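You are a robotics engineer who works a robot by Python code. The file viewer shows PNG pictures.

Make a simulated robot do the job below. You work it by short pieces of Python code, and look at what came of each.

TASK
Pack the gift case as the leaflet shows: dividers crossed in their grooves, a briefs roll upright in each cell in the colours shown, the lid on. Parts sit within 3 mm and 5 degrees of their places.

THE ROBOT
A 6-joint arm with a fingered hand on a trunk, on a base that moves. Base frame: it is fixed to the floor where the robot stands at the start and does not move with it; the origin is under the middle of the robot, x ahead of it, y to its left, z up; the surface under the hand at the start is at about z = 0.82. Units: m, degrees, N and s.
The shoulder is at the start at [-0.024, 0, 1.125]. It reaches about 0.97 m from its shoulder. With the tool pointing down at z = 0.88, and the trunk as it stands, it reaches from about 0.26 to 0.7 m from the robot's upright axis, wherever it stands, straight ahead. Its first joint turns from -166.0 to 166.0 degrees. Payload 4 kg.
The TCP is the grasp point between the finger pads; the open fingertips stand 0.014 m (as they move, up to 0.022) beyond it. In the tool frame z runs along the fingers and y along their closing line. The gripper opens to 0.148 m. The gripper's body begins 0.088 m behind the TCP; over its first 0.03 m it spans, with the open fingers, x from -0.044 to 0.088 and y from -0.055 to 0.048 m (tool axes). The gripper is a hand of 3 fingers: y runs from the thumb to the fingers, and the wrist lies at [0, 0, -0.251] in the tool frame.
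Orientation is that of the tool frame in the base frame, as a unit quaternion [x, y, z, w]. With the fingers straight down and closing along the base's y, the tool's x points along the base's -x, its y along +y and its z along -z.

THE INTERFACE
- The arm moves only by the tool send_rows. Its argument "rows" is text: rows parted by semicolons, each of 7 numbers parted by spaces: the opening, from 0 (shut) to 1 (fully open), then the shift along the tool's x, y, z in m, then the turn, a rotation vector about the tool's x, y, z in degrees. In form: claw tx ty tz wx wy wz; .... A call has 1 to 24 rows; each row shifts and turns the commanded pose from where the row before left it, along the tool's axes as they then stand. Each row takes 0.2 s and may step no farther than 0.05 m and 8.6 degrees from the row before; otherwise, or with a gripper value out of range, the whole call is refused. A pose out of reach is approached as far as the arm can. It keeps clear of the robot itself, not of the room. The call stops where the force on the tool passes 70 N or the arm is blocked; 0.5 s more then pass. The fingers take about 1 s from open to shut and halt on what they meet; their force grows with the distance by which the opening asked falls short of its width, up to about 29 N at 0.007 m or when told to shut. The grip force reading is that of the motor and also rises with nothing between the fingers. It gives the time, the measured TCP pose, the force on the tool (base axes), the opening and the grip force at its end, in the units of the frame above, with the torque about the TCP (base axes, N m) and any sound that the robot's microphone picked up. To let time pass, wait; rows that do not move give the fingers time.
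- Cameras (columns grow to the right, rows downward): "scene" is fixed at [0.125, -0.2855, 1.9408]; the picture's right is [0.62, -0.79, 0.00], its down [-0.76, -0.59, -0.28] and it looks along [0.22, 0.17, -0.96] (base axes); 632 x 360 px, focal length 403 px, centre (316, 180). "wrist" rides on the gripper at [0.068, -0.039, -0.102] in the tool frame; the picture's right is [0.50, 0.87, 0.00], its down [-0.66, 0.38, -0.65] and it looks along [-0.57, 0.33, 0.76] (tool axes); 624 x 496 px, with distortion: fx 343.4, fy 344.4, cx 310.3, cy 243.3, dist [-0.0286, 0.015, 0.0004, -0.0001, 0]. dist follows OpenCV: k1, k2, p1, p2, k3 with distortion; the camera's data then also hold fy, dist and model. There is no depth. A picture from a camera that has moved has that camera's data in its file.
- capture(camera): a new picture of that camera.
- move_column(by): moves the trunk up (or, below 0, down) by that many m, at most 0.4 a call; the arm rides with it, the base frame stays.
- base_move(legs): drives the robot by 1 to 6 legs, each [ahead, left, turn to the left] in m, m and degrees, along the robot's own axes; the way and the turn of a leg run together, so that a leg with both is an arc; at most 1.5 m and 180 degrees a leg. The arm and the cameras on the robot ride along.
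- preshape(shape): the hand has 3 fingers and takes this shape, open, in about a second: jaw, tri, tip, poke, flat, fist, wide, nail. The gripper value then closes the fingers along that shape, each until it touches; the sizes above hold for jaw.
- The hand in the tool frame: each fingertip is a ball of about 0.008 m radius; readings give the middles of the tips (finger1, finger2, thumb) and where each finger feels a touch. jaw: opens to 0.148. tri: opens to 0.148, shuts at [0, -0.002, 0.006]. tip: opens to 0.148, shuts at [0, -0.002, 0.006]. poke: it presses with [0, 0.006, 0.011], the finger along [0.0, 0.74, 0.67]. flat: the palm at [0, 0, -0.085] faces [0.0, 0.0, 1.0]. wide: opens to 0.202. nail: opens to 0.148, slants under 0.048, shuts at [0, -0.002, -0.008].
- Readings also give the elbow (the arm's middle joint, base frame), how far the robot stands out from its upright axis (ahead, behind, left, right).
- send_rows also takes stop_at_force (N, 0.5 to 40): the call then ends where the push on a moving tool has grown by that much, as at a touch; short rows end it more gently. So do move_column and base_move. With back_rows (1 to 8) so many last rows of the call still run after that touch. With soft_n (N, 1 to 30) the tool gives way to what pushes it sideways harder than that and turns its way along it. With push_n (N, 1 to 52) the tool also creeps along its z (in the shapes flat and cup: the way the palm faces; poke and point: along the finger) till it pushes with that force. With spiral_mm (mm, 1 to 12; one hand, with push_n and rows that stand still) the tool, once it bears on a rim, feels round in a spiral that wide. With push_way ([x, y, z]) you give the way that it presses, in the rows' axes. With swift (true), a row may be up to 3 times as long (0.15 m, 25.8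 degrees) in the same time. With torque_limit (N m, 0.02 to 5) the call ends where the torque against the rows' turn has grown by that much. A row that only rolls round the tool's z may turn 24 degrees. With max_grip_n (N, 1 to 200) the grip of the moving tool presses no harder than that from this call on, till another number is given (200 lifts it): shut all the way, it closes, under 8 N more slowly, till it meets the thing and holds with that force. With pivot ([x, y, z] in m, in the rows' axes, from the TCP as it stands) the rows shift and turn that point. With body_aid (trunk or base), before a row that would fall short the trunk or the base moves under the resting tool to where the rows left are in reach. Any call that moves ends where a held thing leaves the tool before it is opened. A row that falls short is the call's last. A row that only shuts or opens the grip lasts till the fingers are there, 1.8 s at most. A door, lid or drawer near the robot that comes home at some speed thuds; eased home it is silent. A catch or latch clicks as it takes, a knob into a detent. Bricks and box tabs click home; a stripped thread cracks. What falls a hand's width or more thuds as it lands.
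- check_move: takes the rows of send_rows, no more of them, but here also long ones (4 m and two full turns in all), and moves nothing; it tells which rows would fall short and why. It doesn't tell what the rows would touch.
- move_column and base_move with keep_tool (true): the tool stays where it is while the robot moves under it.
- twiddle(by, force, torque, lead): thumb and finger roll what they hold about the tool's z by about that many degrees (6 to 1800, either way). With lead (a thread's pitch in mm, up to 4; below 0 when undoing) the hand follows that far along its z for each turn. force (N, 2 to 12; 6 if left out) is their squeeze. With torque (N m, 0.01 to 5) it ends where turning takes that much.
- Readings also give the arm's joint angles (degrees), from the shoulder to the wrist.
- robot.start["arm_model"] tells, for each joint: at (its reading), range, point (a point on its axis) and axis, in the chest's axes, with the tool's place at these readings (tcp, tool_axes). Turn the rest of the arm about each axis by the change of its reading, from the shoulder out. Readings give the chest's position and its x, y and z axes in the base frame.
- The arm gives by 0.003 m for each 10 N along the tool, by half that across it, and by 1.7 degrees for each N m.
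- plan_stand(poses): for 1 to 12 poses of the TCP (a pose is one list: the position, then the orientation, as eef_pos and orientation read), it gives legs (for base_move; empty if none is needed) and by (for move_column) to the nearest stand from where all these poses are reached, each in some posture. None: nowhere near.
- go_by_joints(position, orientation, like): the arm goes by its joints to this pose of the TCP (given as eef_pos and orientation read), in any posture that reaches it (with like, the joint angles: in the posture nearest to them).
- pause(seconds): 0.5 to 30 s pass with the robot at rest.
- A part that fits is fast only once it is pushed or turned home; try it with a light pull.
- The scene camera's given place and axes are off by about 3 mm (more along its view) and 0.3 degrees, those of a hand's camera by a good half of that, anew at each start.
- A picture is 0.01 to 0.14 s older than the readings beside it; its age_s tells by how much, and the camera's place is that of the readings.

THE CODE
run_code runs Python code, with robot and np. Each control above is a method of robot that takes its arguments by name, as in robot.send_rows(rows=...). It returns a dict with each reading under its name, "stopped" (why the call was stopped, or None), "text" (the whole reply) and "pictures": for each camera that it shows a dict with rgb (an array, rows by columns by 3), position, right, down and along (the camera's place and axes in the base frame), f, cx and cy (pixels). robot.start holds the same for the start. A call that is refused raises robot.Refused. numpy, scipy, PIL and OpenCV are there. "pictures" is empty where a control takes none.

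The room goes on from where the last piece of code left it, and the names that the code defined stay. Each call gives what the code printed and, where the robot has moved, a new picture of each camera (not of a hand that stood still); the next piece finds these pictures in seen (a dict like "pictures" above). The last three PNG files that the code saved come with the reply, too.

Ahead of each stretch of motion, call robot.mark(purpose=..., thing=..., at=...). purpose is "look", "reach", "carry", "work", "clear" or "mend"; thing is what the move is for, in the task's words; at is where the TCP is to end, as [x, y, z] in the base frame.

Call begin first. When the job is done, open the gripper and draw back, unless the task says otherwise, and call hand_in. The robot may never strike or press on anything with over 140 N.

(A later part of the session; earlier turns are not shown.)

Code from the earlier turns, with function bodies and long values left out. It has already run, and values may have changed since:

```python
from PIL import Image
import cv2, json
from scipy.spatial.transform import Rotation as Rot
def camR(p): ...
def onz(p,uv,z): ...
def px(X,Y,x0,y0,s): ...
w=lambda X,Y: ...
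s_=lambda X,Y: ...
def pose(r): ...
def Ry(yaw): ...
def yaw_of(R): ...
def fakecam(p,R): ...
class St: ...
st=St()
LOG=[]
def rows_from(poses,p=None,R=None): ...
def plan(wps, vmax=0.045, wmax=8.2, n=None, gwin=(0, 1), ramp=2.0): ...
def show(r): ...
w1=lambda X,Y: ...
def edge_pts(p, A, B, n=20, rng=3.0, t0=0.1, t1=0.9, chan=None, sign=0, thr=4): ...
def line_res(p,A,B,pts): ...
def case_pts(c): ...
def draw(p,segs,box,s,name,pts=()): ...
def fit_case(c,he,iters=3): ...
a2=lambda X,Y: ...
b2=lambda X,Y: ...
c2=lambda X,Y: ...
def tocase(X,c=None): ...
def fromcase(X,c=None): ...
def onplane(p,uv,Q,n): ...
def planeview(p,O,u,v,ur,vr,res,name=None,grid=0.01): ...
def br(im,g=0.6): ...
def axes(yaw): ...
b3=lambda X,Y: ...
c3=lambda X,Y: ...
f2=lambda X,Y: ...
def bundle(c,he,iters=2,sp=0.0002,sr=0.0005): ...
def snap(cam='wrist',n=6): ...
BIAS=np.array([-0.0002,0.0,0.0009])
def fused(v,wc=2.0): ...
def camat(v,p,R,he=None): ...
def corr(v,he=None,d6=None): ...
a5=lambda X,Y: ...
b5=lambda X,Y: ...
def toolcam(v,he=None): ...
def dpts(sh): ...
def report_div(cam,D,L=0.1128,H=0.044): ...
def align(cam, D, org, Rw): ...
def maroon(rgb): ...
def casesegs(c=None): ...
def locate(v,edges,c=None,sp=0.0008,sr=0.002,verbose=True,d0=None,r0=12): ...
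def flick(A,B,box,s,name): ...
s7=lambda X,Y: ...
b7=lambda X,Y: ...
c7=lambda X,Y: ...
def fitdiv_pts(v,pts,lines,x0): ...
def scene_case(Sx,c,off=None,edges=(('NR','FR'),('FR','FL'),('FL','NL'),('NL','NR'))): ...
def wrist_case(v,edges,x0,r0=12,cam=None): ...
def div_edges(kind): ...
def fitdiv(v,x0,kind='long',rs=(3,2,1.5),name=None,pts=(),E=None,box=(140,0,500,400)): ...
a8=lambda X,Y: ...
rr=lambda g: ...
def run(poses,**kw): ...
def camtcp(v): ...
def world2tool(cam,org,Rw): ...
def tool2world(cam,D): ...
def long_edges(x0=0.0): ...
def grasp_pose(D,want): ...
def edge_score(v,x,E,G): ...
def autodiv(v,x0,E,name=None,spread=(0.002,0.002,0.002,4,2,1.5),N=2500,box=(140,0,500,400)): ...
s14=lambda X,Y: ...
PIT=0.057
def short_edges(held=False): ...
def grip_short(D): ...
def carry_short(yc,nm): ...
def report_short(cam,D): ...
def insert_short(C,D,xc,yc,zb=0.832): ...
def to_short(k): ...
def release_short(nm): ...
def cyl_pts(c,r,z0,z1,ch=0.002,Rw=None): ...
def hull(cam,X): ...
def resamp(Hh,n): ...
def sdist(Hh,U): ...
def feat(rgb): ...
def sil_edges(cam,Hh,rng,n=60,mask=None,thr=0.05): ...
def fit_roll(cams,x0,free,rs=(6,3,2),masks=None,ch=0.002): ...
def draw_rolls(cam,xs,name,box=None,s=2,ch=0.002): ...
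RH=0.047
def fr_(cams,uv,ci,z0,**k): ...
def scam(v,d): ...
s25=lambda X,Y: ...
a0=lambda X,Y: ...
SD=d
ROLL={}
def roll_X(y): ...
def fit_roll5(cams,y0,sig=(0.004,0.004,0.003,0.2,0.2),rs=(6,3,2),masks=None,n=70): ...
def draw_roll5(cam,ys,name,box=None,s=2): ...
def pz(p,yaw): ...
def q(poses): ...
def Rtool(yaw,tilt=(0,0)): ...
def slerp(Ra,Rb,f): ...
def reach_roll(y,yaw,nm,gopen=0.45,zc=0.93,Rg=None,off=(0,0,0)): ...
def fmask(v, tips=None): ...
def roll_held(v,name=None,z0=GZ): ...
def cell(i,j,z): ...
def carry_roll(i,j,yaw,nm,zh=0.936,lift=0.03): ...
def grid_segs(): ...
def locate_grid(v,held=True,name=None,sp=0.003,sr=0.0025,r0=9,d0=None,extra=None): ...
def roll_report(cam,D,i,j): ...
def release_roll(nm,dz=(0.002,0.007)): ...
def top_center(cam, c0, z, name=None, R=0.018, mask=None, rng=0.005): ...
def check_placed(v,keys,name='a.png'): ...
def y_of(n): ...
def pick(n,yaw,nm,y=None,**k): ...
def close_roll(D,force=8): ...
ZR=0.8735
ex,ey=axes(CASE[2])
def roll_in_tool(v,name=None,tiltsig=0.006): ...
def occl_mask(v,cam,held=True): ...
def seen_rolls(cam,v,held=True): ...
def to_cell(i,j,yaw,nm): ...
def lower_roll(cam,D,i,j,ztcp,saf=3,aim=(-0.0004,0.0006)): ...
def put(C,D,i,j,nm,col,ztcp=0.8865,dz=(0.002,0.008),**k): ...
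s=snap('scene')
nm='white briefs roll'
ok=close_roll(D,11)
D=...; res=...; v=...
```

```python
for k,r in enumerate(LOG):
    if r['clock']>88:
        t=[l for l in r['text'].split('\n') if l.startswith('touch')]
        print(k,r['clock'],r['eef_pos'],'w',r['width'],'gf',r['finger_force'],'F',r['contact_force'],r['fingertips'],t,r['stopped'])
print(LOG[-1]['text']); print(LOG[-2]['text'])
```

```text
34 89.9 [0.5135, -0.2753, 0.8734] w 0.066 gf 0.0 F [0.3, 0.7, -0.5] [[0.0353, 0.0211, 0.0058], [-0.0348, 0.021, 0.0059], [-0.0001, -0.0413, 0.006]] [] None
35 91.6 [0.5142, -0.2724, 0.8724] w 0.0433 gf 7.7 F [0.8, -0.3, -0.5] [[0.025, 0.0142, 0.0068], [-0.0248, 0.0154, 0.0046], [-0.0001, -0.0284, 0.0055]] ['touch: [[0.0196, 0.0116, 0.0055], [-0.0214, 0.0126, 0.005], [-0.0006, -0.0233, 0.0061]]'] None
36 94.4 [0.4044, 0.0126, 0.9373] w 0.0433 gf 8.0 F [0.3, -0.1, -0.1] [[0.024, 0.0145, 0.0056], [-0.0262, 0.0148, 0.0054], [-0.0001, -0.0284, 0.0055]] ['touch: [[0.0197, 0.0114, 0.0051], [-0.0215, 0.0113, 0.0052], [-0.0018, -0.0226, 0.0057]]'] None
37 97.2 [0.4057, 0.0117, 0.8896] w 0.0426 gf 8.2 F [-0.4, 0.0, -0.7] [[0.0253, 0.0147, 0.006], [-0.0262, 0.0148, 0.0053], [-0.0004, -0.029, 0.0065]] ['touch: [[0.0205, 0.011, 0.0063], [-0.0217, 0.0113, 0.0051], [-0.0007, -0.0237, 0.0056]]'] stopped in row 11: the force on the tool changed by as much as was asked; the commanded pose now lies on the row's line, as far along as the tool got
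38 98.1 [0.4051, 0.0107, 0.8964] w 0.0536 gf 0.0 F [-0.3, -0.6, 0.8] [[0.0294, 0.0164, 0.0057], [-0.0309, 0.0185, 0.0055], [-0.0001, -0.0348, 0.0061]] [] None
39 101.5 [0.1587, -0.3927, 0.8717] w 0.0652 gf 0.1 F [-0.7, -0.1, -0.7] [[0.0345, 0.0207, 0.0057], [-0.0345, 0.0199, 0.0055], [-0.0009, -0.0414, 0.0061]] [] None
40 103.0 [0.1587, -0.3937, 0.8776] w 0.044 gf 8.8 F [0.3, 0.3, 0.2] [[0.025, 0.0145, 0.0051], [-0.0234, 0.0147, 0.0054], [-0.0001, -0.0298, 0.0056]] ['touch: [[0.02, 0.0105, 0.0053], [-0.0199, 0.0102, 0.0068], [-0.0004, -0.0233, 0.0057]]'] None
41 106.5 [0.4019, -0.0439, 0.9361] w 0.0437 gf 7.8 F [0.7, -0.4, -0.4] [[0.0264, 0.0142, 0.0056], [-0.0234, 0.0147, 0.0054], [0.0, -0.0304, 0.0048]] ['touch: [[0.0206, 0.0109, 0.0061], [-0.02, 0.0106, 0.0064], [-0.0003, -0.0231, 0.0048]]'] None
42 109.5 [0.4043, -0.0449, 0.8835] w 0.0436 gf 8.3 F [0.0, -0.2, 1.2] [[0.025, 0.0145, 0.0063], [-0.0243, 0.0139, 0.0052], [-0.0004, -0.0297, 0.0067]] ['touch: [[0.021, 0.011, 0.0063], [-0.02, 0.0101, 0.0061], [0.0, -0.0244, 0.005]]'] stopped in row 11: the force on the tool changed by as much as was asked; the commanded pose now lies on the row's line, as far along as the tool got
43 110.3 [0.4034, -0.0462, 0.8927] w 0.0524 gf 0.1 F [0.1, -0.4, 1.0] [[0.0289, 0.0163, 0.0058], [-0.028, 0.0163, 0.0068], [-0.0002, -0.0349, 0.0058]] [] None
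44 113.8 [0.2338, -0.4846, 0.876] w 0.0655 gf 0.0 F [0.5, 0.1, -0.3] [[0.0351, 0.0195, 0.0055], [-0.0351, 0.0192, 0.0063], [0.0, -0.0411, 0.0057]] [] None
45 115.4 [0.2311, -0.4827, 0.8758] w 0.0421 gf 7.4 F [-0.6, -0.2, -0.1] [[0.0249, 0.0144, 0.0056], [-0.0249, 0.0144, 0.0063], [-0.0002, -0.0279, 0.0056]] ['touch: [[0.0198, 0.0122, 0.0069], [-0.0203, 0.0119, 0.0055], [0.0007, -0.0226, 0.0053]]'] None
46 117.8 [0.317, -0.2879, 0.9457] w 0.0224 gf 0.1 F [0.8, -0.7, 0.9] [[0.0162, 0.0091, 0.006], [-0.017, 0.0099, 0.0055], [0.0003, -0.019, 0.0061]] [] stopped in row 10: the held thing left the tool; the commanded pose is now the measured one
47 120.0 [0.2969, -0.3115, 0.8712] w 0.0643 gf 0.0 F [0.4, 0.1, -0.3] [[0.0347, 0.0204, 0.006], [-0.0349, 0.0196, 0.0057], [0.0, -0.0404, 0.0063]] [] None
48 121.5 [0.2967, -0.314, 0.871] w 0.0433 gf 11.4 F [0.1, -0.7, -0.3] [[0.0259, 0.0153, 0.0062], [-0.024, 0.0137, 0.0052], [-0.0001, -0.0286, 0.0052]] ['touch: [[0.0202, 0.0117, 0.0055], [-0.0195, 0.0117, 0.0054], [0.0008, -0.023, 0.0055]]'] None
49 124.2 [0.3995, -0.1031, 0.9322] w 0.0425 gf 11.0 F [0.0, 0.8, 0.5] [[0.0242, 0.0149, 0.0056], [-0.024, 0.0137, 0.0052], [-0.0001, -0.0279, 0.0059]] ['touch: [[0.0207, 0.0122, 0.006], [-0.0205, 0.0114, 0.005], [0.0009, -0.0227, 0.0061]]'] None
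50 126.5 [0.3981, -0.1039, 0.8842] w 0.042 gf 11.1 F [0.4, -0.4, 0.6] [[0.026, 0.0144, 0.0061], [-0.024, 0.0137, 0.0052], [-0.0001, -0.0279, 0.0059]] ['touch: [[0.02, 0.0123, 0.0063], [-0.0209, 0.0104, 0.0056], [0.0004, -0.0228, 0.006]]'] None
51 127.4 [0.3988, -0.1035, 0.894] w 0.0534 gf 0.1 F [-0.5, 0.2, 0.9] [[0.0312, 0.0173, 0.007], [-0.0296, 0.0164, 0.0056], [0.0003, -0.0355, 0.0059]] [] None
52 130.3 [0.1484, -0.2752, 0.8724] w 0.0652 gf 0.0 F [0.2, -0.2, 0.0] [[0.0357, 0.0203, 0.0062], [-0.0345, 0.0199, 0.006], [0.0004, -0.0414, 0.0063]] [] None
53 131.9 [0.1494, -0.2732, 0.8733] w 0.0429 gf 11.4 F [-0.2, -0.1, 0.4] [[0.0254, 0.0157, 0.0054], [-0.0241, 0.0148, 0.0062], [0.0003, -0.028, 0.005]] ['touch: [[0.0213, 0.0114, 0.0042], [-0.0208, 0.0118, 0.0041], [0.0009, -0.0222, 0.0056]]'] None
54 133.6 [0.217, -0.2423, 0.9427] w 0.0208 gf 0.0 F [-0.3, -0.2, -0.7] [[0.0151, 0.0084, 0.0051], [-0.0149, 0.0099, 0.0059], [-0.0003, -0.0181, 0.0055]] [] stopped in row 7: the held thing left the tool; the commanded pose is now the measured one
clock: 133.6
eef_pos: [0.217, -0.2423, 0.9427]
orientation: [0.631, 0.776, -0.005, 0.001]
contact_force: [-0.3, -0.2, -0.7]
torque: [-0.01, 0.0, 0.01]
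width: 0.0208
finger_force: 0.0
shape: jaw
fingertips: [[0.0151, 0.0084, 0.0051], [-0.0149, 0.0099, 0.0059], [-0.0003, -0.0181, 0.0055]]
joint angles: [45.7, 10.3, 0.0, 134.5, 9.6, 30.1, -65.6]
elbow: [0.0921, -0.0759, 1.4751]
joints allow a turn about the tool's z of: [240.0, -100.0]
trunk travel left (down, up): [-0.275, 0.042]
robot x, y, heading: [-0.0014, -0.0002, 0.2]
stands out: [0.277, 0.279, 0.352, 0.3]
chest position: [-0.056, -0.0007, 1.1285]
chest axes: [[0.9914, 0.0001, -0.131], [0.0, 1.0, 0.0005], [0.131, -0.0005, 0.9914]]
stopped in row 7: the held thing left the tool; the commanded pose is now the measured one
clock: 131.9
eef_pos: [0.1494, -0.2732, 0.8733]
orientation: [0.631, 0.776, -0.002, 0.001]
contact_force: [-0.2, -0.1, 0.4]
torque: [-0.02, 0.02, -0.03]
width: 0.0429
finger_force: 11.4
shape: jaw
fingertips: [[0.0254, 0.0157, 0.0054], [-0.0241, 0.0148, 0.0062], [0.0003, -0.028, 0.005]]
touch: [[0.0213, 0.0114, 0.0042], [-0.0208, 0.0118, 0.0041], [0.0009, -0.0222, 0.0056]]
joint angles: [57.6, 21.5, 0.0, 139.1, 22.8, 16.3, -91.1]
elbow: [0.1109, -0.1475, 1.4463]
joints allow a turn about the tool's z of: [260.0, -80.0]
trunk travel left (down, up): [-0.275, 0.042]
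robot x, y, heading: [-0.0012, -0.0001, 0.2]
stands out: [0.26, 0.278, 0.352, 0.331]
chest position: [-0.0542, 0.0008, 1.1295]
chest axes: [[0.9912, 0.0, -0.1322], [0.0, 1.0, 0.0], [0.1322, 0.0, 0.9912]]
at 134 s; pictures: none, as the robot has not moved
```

```python
v=snap(); cw=corr(v); cs=scam(snap('scene',10),SD)
X=onz(cw,(248,118),0.8765); print(X)
y,k,e=fit_roll5([cw],np.r_[X,0,0],masks=[fmask(v)],n=100); print(y,k,e)
y2,k,e=fit_roll5([cw],np.r_[X,0,0],sig=(0.004,0.004,0.0005,0.2,0.2),masks=[fmask(v)],n=100); print(y2,k,e)
print(top_center(cw,X,0.8765))
draw_roll5(cw,[y],'a.png',(170,20,340,190),6)
Image.fromarray(cv2.resize(cs['rgb'][220:310,270:380],None,fx=9,fy=9,interpolation=cv2.INTER_CUBIC)).save('b.png')
```

```text
[ 0.1856 -0.2545  0.8765]
[ 0.1859 -0.2552  0.8769 -0.003   0.0015] 105 0.1353501717897712
[ 0.1859 -0.2552  0.8768 -0.0018  0.0018] 105 0.1639945287576479
(array([ 0.1857, -0.2551,  0.8765]), np.float64(0.7058850475038008))
at 134 s; pictures: a.png, b.png
```

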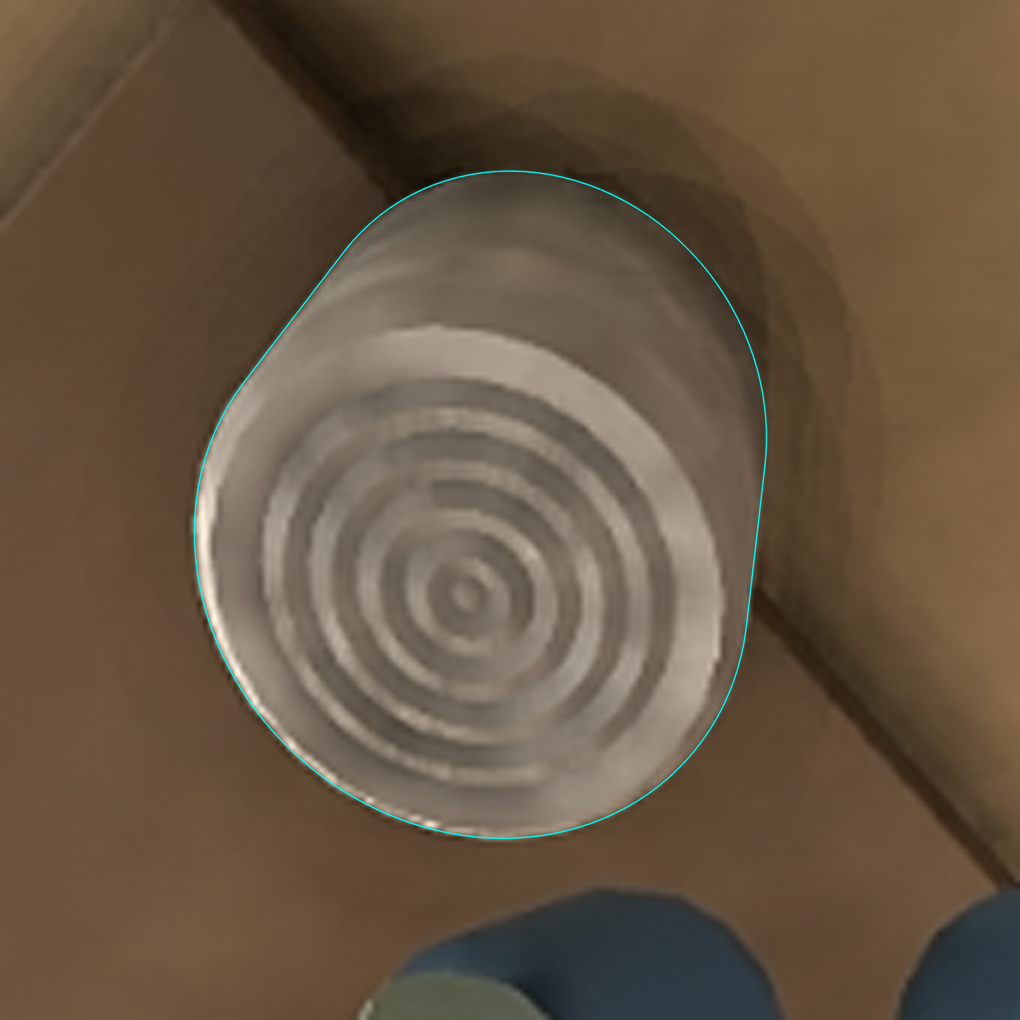

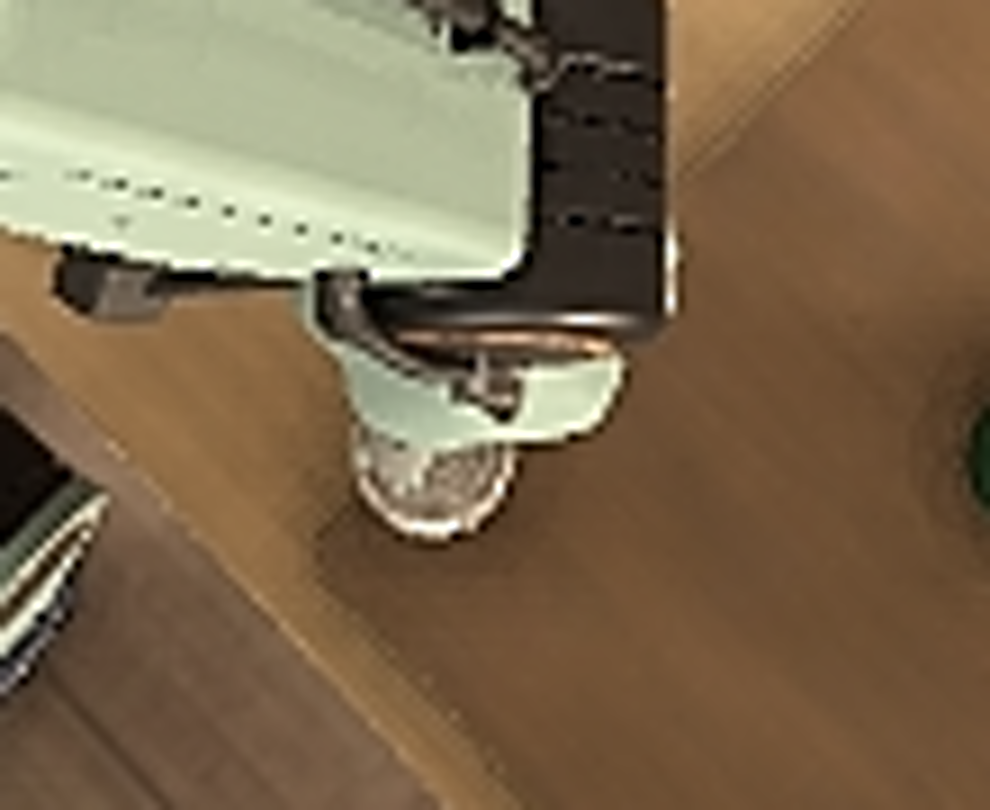

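```python
GZ=-0.008; GH=0.28
def close_roll(D,force=200,g=None):
    g=GH if g is None else g
    pg=st.p+st.R.apply(D[:3]-[0,0,GZ])
    r=run([(pg,st.R,min(st.g,0.39)),(pg,st.R,g)],max_grip_n=force)
    tch=[l for l in r['text'].split('\n') if l.startswith('touch')]
    return bool(tch) and tch[0].count('[')==4 and 0.036<r['width']<0.05
def carry_roll(i,j,yaw,nm,zh=0.93,lift=0.03,ztop=0.933):
    tg=cell(i,j,zh); RT=Ry(yaw); p_=st.p.copy(); g=st.g
    robot.mark(purpose='carry',thing=nm,at=[tg[0],tg[1],0.89])
    d=tg-p_; d[2]=0; L=np.linalg.norm(d); d/=L; k=min(0.04,L*0.25)
    pl=plan([(p_+[0,0,lift],st.R,g),(np.r_[p_[:2],ztop]+d*k,slerp(st.R,RT,0.25),g),(np.r_[tg[:2],ztop]-d*k,slerp(st.R,RT,0.95),g),(tg,RT,g)],vmax=0.036,ramp=3)
    t=robot.check_move(rows=rows_from(pl[:24]))['text']
    if 'every row is in reach' not in t: print(t); return None
    return run(pl)
def to_cell(i,j,yaw,nm,**k):
    r=carry_roll(i,j,yaw,nm,**k)
    if r is None or r['stopped']: return None
    v=snap(); D=roll_held(v,'a.png',z0=GZ); C=locate_grid(v,name='b.png'); roll_report(C,D,i,j); seen_rolls(C,v); return v,D,C
def lower_roll(cam,D,i,j,ztcp,saf=3,aim=(-0.0004,0.0006)):
    p,R=cam['T']; Rw=R*Rot.from_rotvec(D[3:]); ax=Rw.apply([0,0,1]); rv=np.cross(ax,[0,0,-1.]); g=st.g
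    if np.linalg.norm(rv)<np.radians(1.5): rv=rv*0
    Rc=Rot.from_rotvec(rv); mid=p+(Rc*R).apply(D[:3]+Rot.from_rotvec(D[3:]).apply([0,0,RH*0.55]))
    dxy=cell(i,j,0)+aim[0]*ex+aim[1]*ey-mid; dxy[2]=0; p_=st.p+dxy; dz=ztcp-p[2]; Rn=Rc*st.R
    n=int(np.ceil(-dz/0.0049)); pl=[(p_+[0,0,dz*k/n]-dxy*max(0,1-k/2),slerp(st.R,Rn,min(1,k/2)),g) for k in range(1,n+1)]
    return run(pl,stop_at_force=saf)
st.p,st.R=pose(st.last); st.g=0.16
ROLL['whiteN'][:2]=y[:2]
Rg=Ry(-78); pg=np.array([y[0],y[1],0.8766])-Rg.apply([0,0,GZ])-BIAS
robot.mark(purpose='mend',thing='white briefs roll',at=pg.tolist())
pl=plan([(pg+[0.003,0.001,0.045],Rg,0.43),(pg+[0,0,0.028],Rg,0.45),(pg,Rg,0.45)],vmax=0.03,ramp=3)
print(len(pl),robot.check_move(rows=rows_from(pl))['text'])
r=run(pl); v=snap(); D,yy=roll_in_tool(v,name='a.png')
```

```text
6 every row is in reach
fingertips at the last pose, as now bent (base frame): [[0.191, -0.243, 0.863], [0.196, -0.263, 0.862], [0.176, -0.257, 0.863]]
t=135.6 p=[ 0.187  -0.2544  0.8689] yaw=-78.23 tilt=(-0.07,-0.09) F=[0.5, 0.2, -0.1] T=[-0.01, 0.03, -0.01] w=0.0664 gf=0.2 stop=None
   err mm [0.9 0.8 1.2] rot [-0.09  0.07 -0.23] q [50.2, 21.8, 0.0, 137.8, 20.7, 16.3, -81.7] tips [[0.0358, 0.0208, 0.0065], [-0.0365, 0.0207, 0.0066], [-0.0001, -0.0412, 0.0058]]
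roll in tool [ 0.3 -1.6 -7.9] [ 0.  -0.1  0. ] n 98 med 0.25 centre px diff [0.6 1.8]
at 136 s; pictures: scene, wrist, a.png
```

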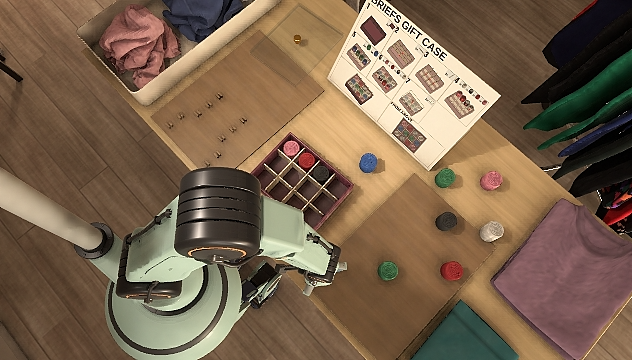

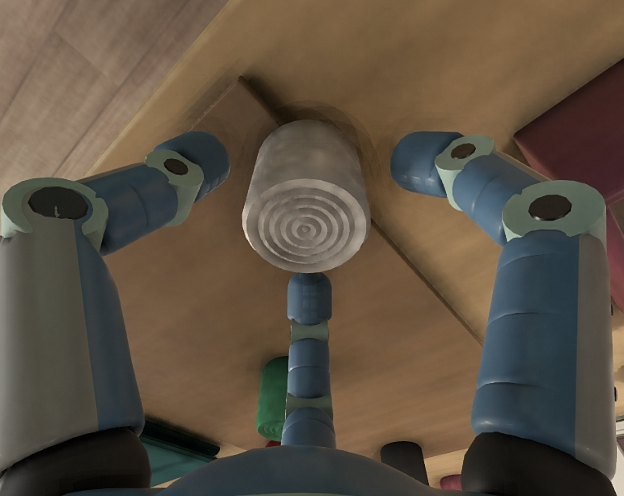

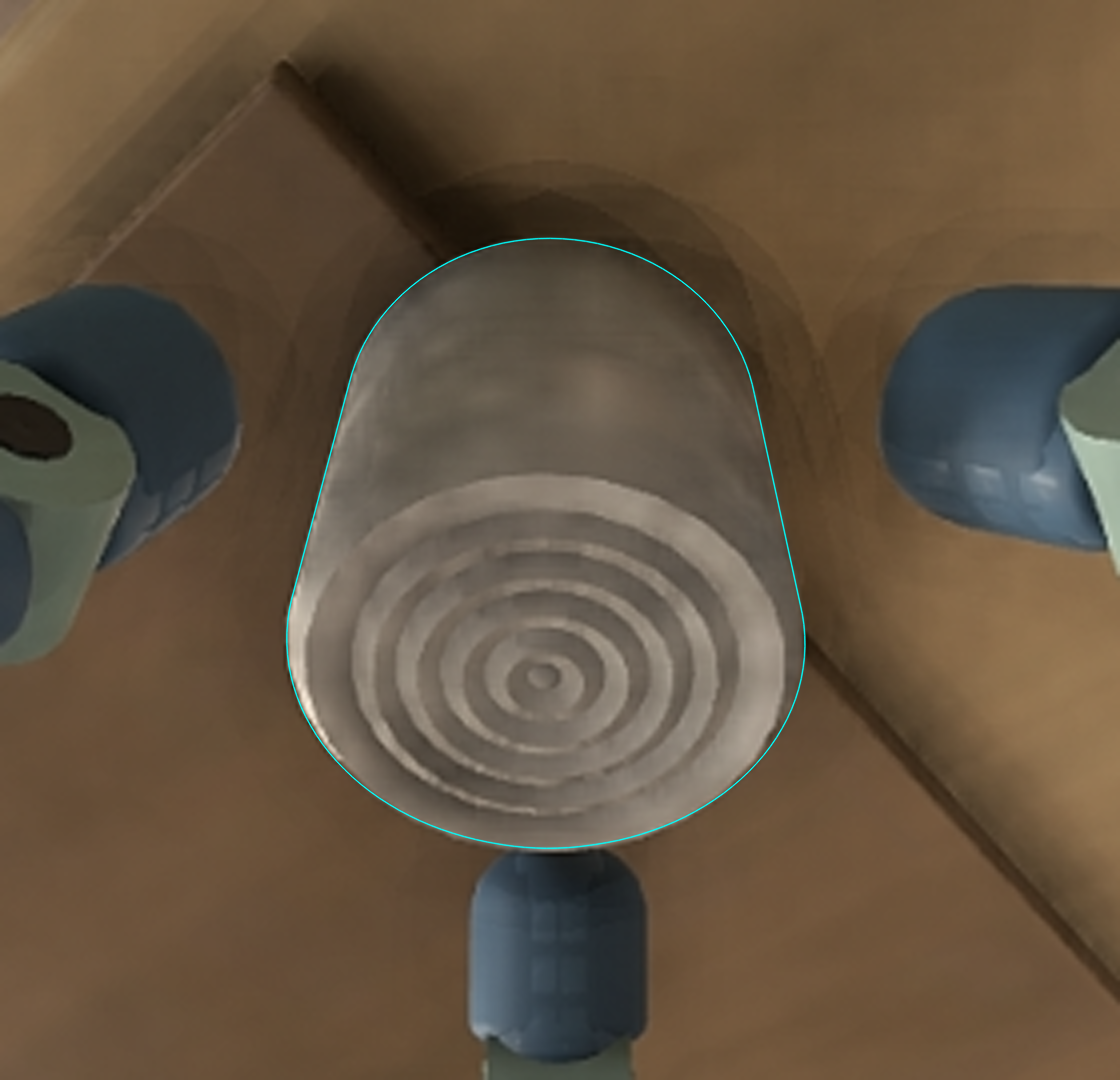

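```python
GH=0.265
ok=close_roll(D,200); print(ok); v=snap(); D=roll_held(v,'a.png',z0=GZ)
```

```text
t=136.6 p=[ 0.187  -0.2534  0.8695] yaw=-78.23 tilt=(0.11,-0.23) F=[-0.7, -0.2, 0.3] T=[0.0, 0.03, 0.0] w=0.0482 gf=29.1 stop=None
   err mm [2.6 1.8 1.9] rot [-0.23 -0.11 -0.23] q [50.5, 21.8, 0.0, 138.0, 21.0, 16.2, -82.2] tips [[0.0239, 0.014, 0.0034], [-0.0228, 0.0134, 0.0035], [-0.0006, -0.0295, 0.0033]]
    touch: [[0.0201, 0.0117, 0.0036], [-0.018, 0.0111, 0.0043], [0.0013, -0.0239, 0.0036]]
True
held roll top [ 0.2 -1.2 -7.7] tilt [-0.6  0. ] bottom [ 0.2 -0.7 39.3] n 77 med 0.22
at 137 s; pictures: scene, wrist, a.png
```

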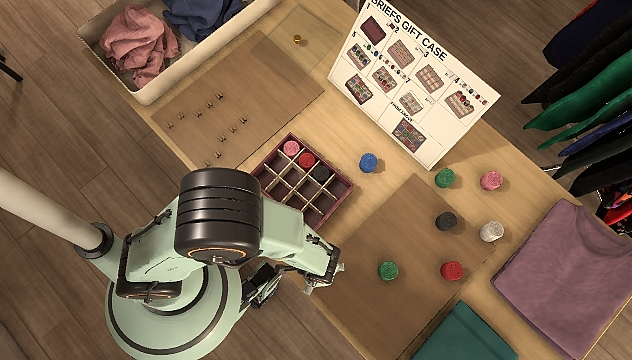

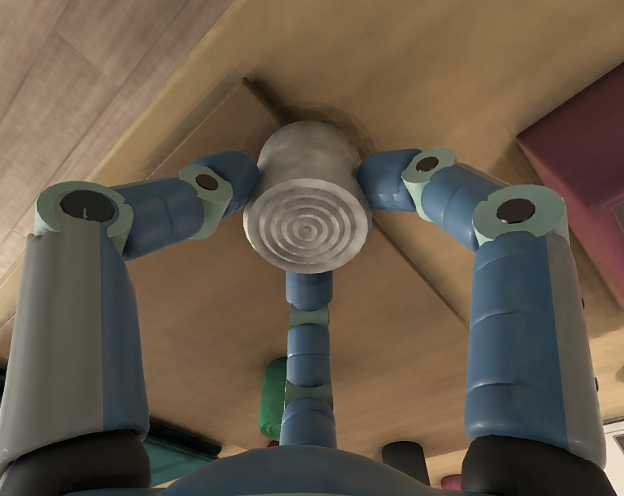

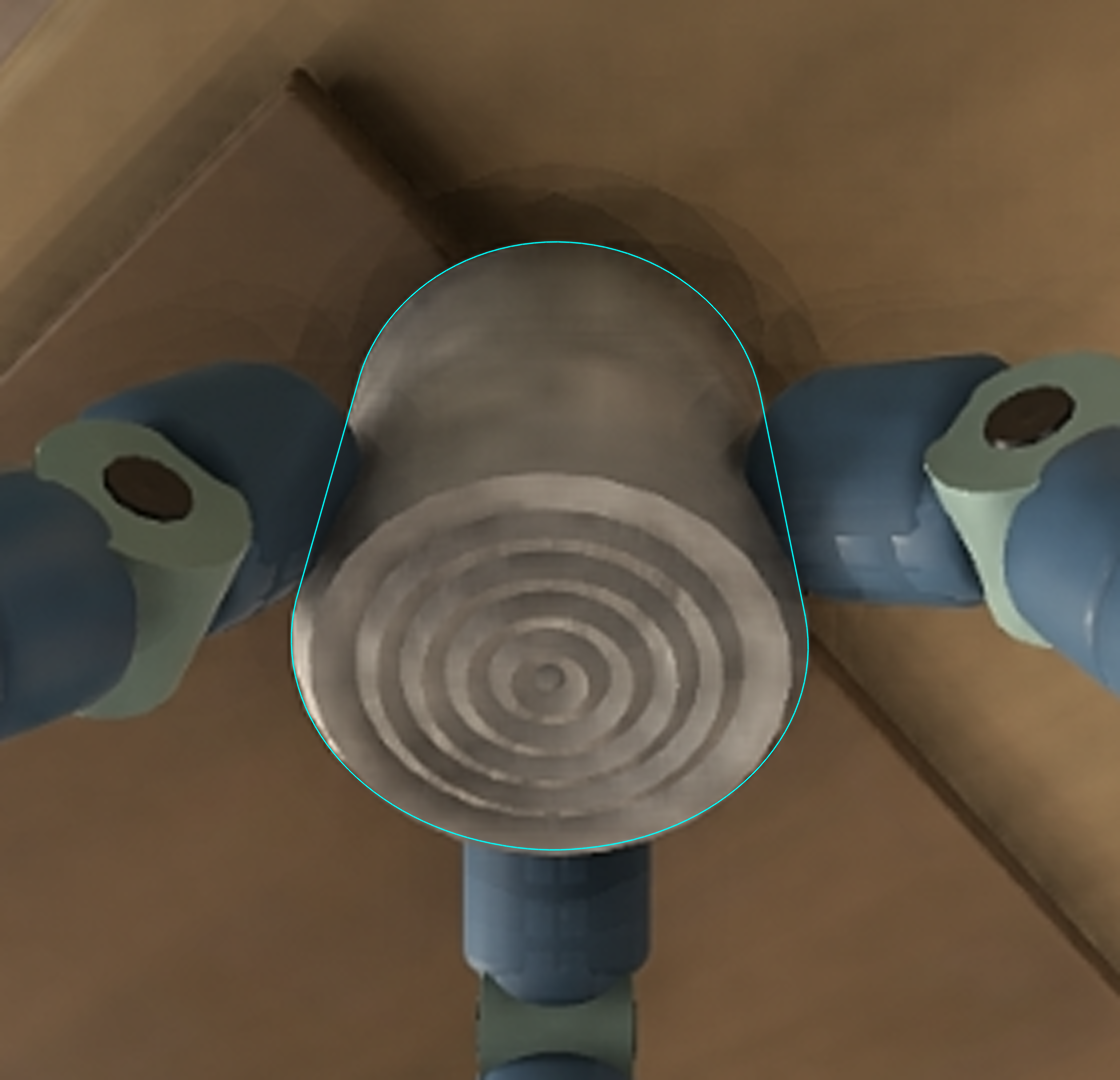

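```python
res=to_cell(1,-1.5,-78,nm,zh=0.926,ztop=0.929)
if res: v,D,C=res
```

```text
t=139.2 p=[ 0.3977 -0.1599  0.9277] yaw=-78.39 tilt=(-0.06,-0.25) F=[0.3, -0.1, -0.8] T=[0.02, -0.01, 0.02] w=0.0486 gf=28.8 stop=None
   err mm [ 1.5 -0.1  1.7] rot [-0.25  0.06 -0.39] q [21.0, 22.1, 0.0, 114.4, 4.2, 36.5, -36.0] tips [[0.0239, 0.014, 0.0034], [-0.0233, 0.0143, 0.0042], [-0.0006, -0.0295, 0.0033]]
    touch: [[0.0209, 0.0116, 0.0041], [-0.0189, 0.0108, 0.0039], [0.0006, -0.0243, 0.0046]]
held roll top [ 0.1 -0.8 -7.8] tilt [-0.2  0.5] bottom [ 0.6 -0.6 39.2] n 80 med 0.14
grid d [ 1.2 -0.3  1.8] [ 0.04 -0.05 -0.01] n 51 med 0.12 sd [0.16 0.16 0.19]
vs cell: top [  0.9  -0.2 936.8] bottom [  1.    0.2 889.8] tcp [  1.7  -0.2 929. ]
   (1, -0.5) dark off [-1.   0.2] score 0.71 slope [0.33 0.01]
at 139 s; pictures: scene, wrist, a.png, b.png
```

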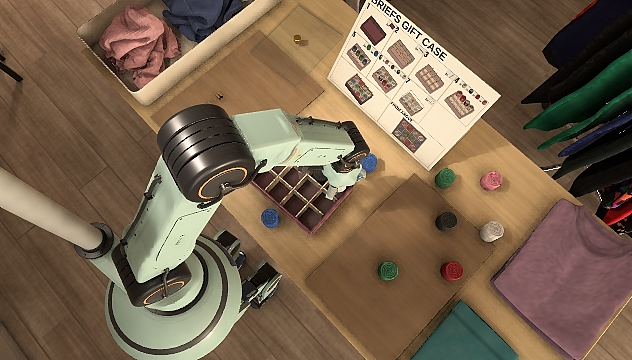

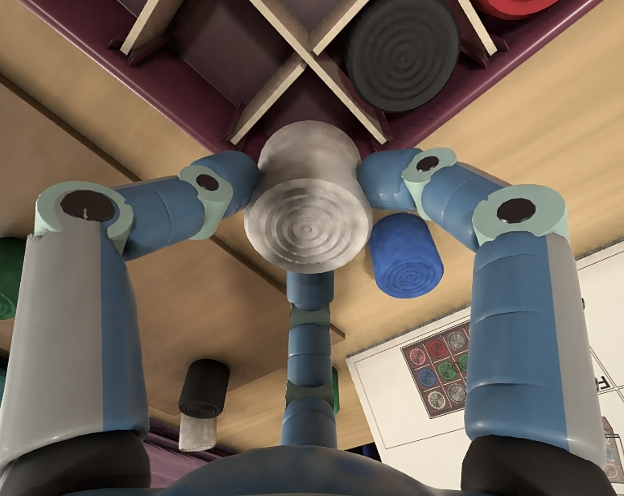

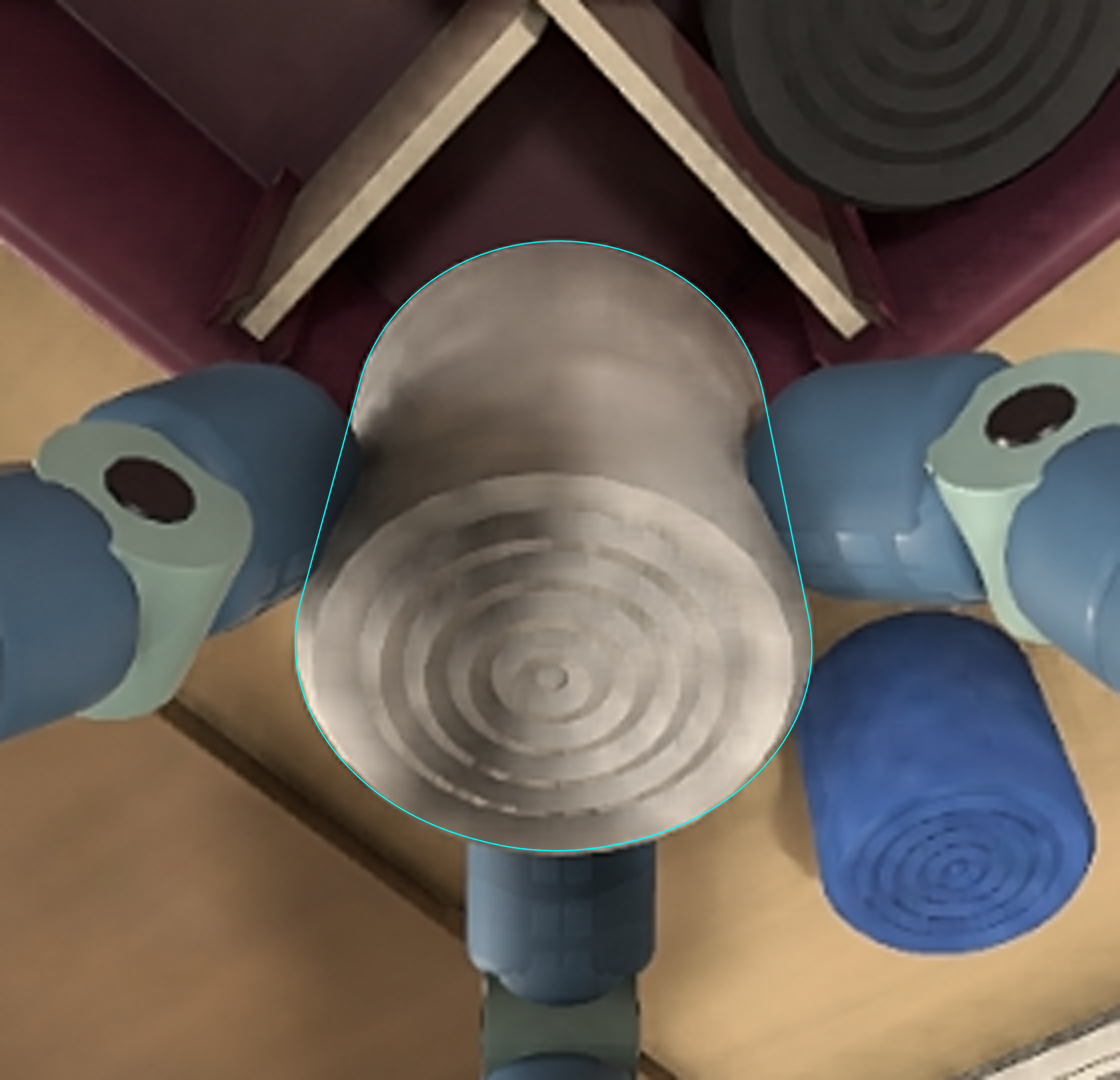

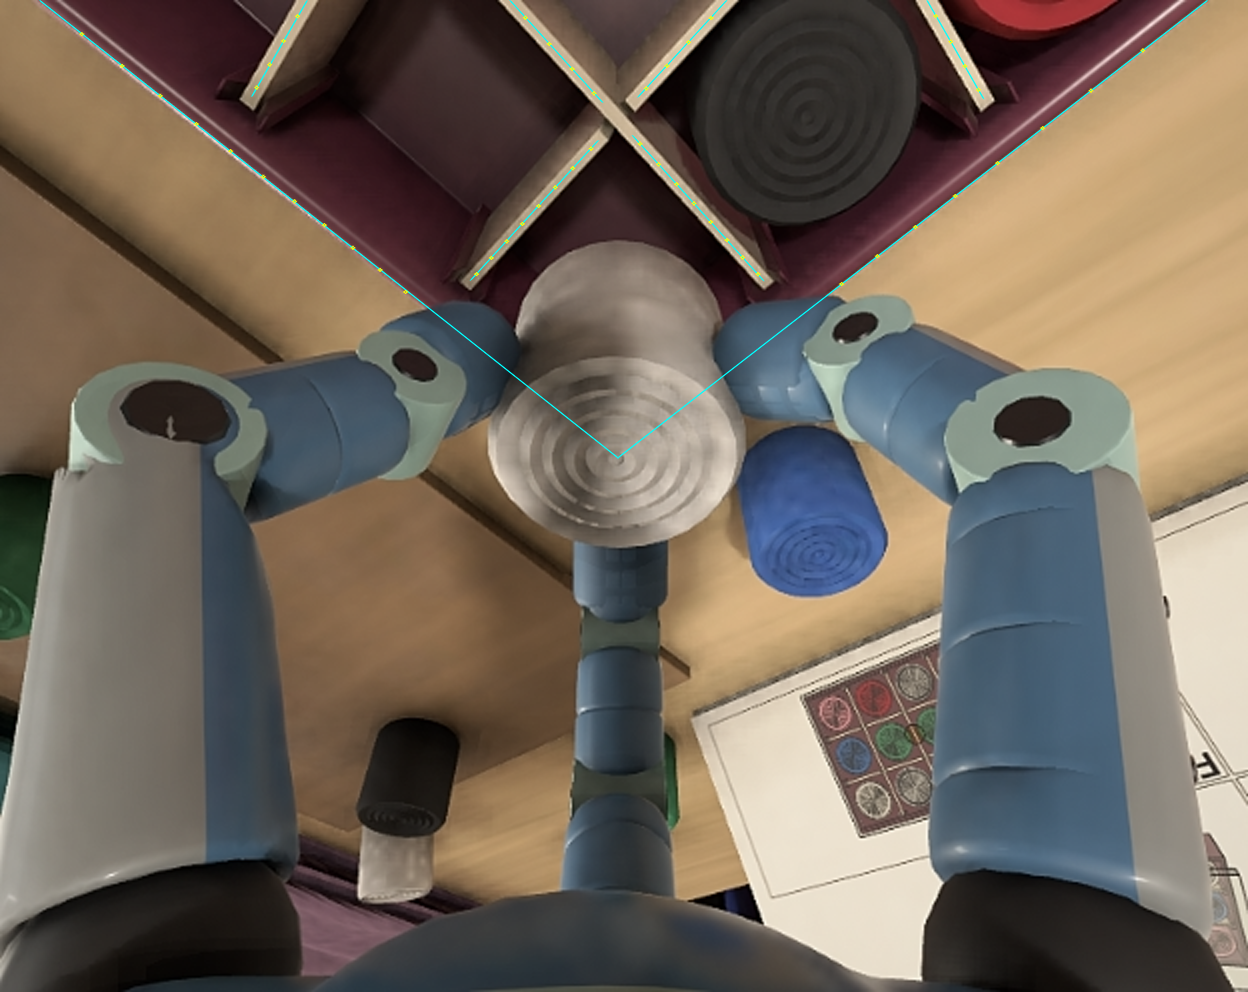

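```python
print(put(C,D,1,-1.5,nm,'white',ztcp=0.891))
```

```text
t=141.2 p=[ 0.3968 -0.1569  0.8886] yaw=-78.23 tilt=(0.11,-0.23) F=[0.5, -0.6, 0.1] T=[0.03, 0.0, -0.04] w=0.0486 gf=29.1 stop=None
   err mm [2.  2.2 0.6] rot [-0.23 -0.11 -0.23] q [20.8, 26.4, 0.0, 115.5, 4.9, 31.0, -36.6] tips [[0.0239, 0.014, 0.0034], [-0.0233, 0.0143, 0.0042], [-0.0006, -0.0295, 0.0033]]
    touch: [[0.0209, 0.0112, 0.004], [-0.0187, 0.0113, 0.0038], [0.0008, -0.0244, 0.0044]]
grid d [ 0.8 -0.6  1.8] [ 0.06 -0.06  0.01] n 36 med 0.13 sd [0.09 0.08 0.16]
vs cell: top [ -0.8   0.7 898.4] bottom [ -0.6   1.1 851.4] tcp [  0.    0.8 890.6]
t=142.1 p=[ 0.3959 -0.1591  0.8959] yaw=-78.23 tilt=(0.11,-0.23) F=[-0.2, 0.5, -0.5] T=[0.02, 0.02, -0.02] w=0.0538 gf=0.1 stop=None
   err mm [ 1.1  0.  -0.1] rot [-0.23 -0.11 -0.23] q [20.9, 25.6, 0.0, 115.3, 4.8, 32.0, -36.6] tips [[0.0277, 0.0148, 0.0042], [-0.0254, 0.0153, 0.0039], [-0.0001, -0.032, 0.004]]
grid d [ 1.1 -0.9  1.2] [ 0.04 -0.15 -0.  ] n 50 med 0.13 sd [0.12 0.09 0.17]
(1, -1.5) white off mm [3.  1.9] score 0.51
   (1, -0.5) dark off [-1.   0.3] score 0.70 slope [0.43 0.02]
   (1, -1.5) white off [3.  1.9] score 0.51 slope [ 0.46 -0.42]
[3.  1.9]
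at 142 s; pictures: scene, wrist, c.png
```

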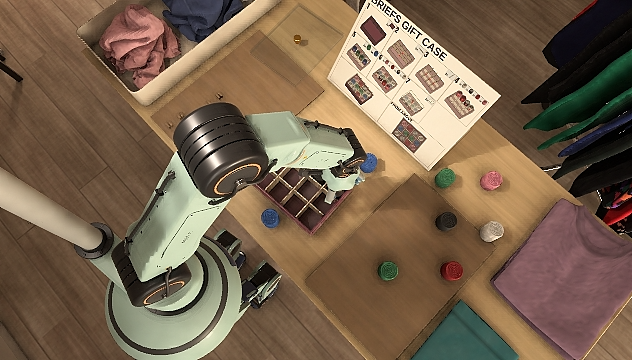

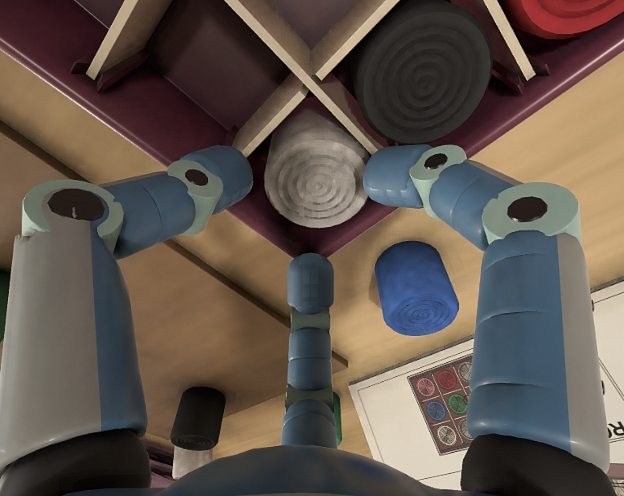

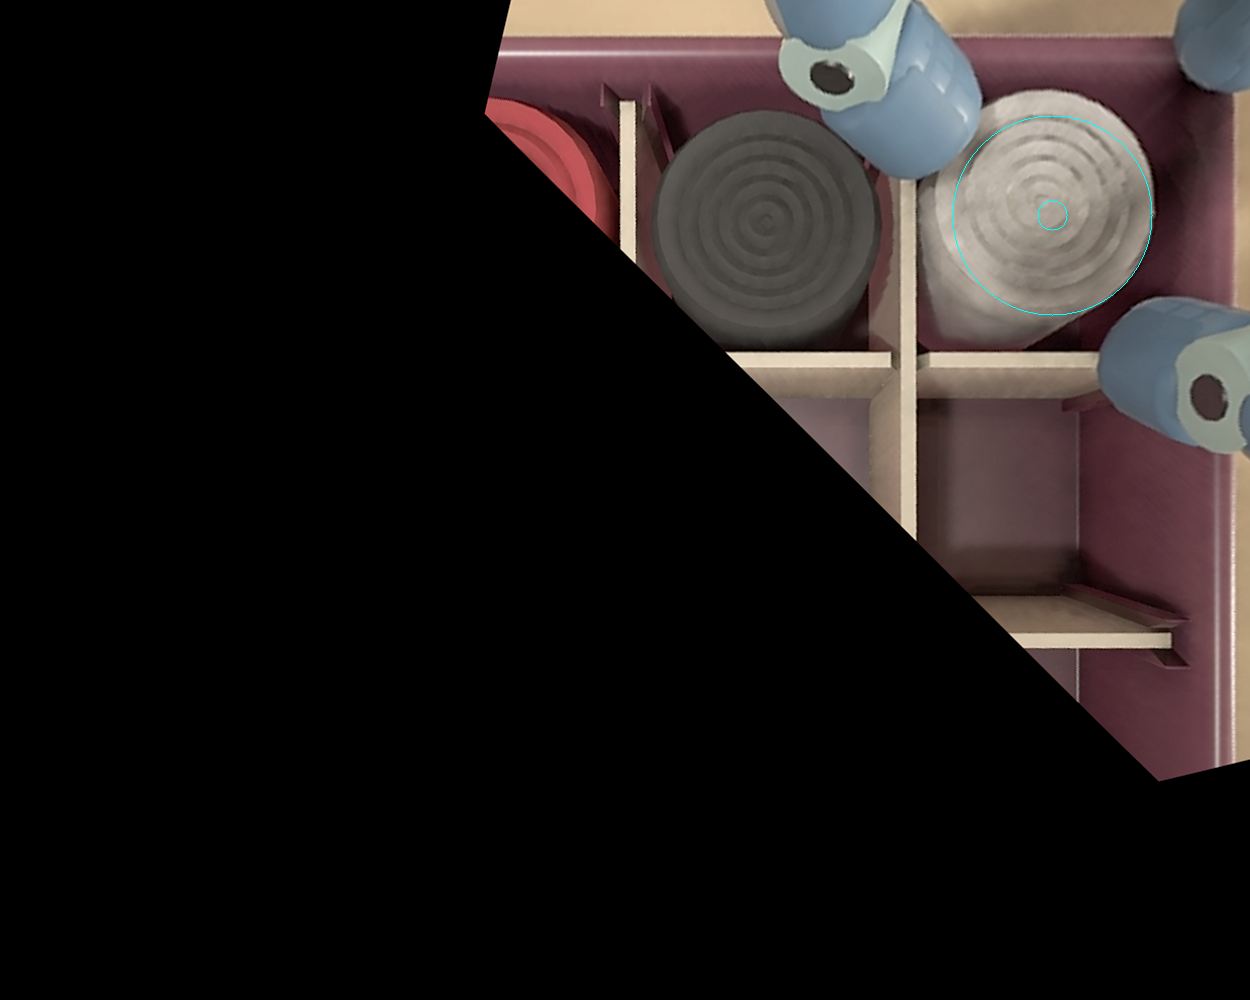

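```python
r=robot.capture(camera='wrist'); print({k:r[k] for k in r if k not in('pictures','text')})
for k in (37,42,50): print(k,yaw_of(pose(LOG[k])[1]))
v=snap('wrist',12); Cw=locate_grid(v,held=False); m=fmask(v)
c=cell(1,-1.5,ZR)
X,s=top_center(Cw,c,ZR,mask=m); print((tocase(X)-tocase(c))*1000,s)
y,k,e=fit_roll5([Cw],np.r_[X[:2],0.875,0,0],sig=(0.003,0.003,0.001,0.05,0.05),masks=[m],rs=(3,2,2),n=100); print((tocase(y[:3])-tocase(c))*1000,np.degrees(y[3:]),k,e)
draw_roll5(Cw,[y],'a.png',(210,60,420,290),5)
print(ex,ey)
```

```text
{'stopped': None, 'taken': ''}
37 -108.23226112131462
42 -93.16202155992131
50 -93.16138500549677
grid d [ 1.1 -0.9  1.2] [ 0.04 -0.15 -0.  ] n 50 med 0.13 sd [0.12 0.09 0.17]
[3.  1.9 0. ] 0.5080989309099292
[1.7368 3.1494 3.2459] [-1.0298 -0.2656] 73 0.3239814275481443
[ 0.9984 -0.0562  0.    ] [0.0562 0.9984 0.    ]
at 142 s; pictures: a.png
```

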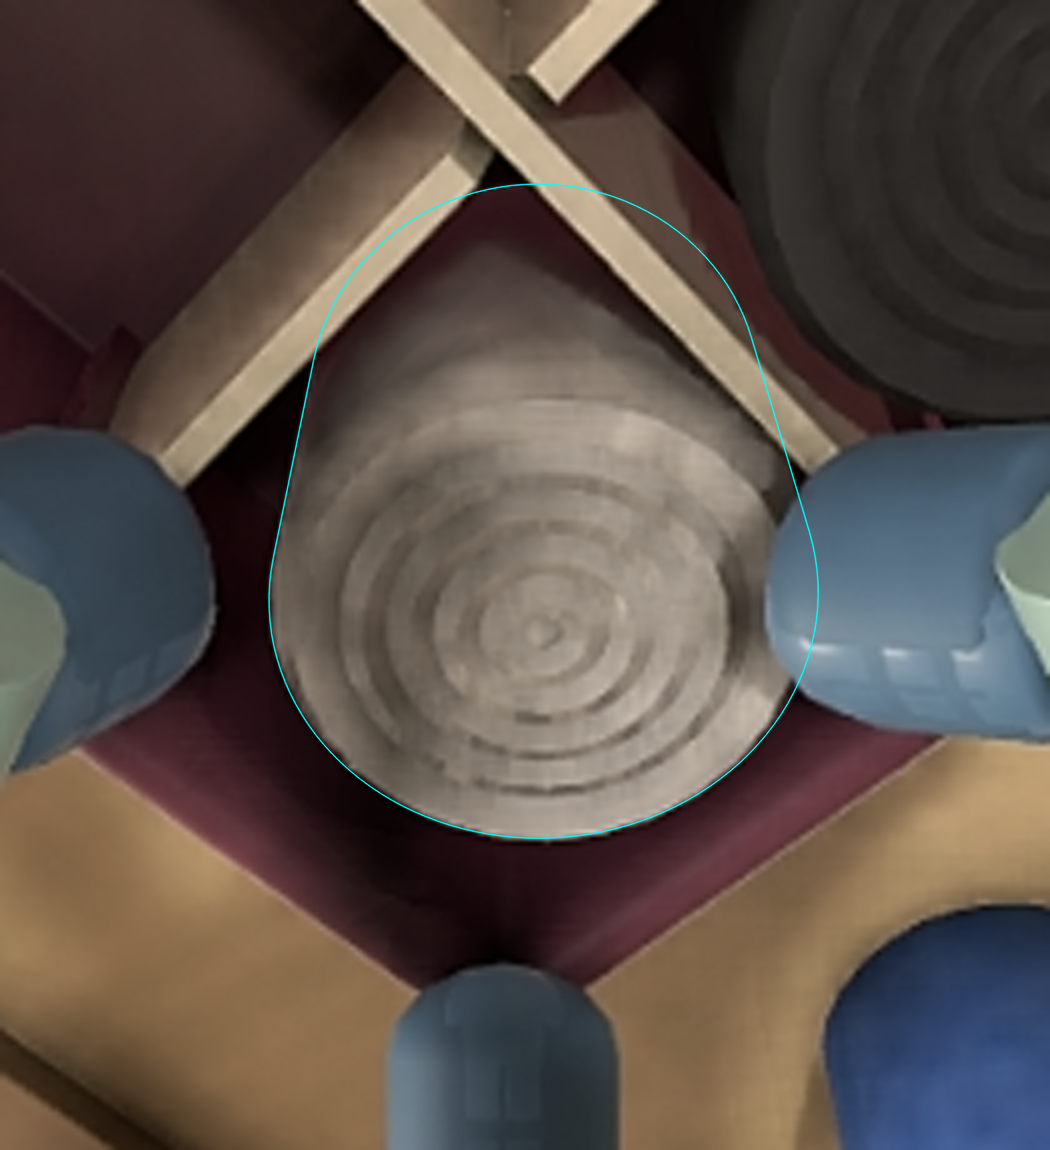

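```python
off=np.array([2.7,2.2])/1000; tgt=cell(1,-1.5,0.8925)+off[0]*ex+off[1]*ey
robot.mark(purpose='mend',thing='white briefs roll',at=cell(1,-1.5,0.888).tolist())
p_=st.p+(tgt-Cw['T'][0])
r=run([((st.p+p_)/2,Ry(-83.5),0.31),(p_,Ry(-89),0.255)],max_grip_n=5)
v=snap(); Cw=locate_grid(v,held=False); p,R=Cw['T']
for t in r['fingertips']: print(((tocase(p+R.apply(t))-[PIT,-1.5*PIT,0])*1000).round(1),np.hypot(t[0],t[1]).round(4))
X,s=top_center(Cw,c,ZR,mask=fmask(v)); print((tocase(X)-tocase(c))*1000,s)
```

```text
t=143.0 p=[ 0.3976 -0.1572  0.8916] yaw=-89.03 tilt=(-0.08,-0.08) F=[0.0, -0.1, 0.3] T=[0.0, -0.02, 0.0] w=0.0384 gf=0.4 stop=None
   err mm [-0.  -0.3  0.9] rot [-0.08  0.08 -0.03] q [20.5, 26.4, 0.0, 114.9, 4.6, 31.6, -25.1] tips [[0.0211, 0.0116, 0.0049], [-0.0195, 0.0115, 0.0049], [0.0005, -0.0245, 0.005]]
grid d [ 1.6 -0.3  1. ] [ 0.   -0.14 -0.02] n 48 med 0.12 sd [0.1  0.08 0.14]
[ 12.8  24.3 887.8] 0.0241
[ 15.7 -16.2 887.8] 0.0226
[-21.7   1.1 887.7] 0.0245
[2.6 1.9 0. ] 0.49008817449476366
at 143 s; pictures: scene, wrist
```

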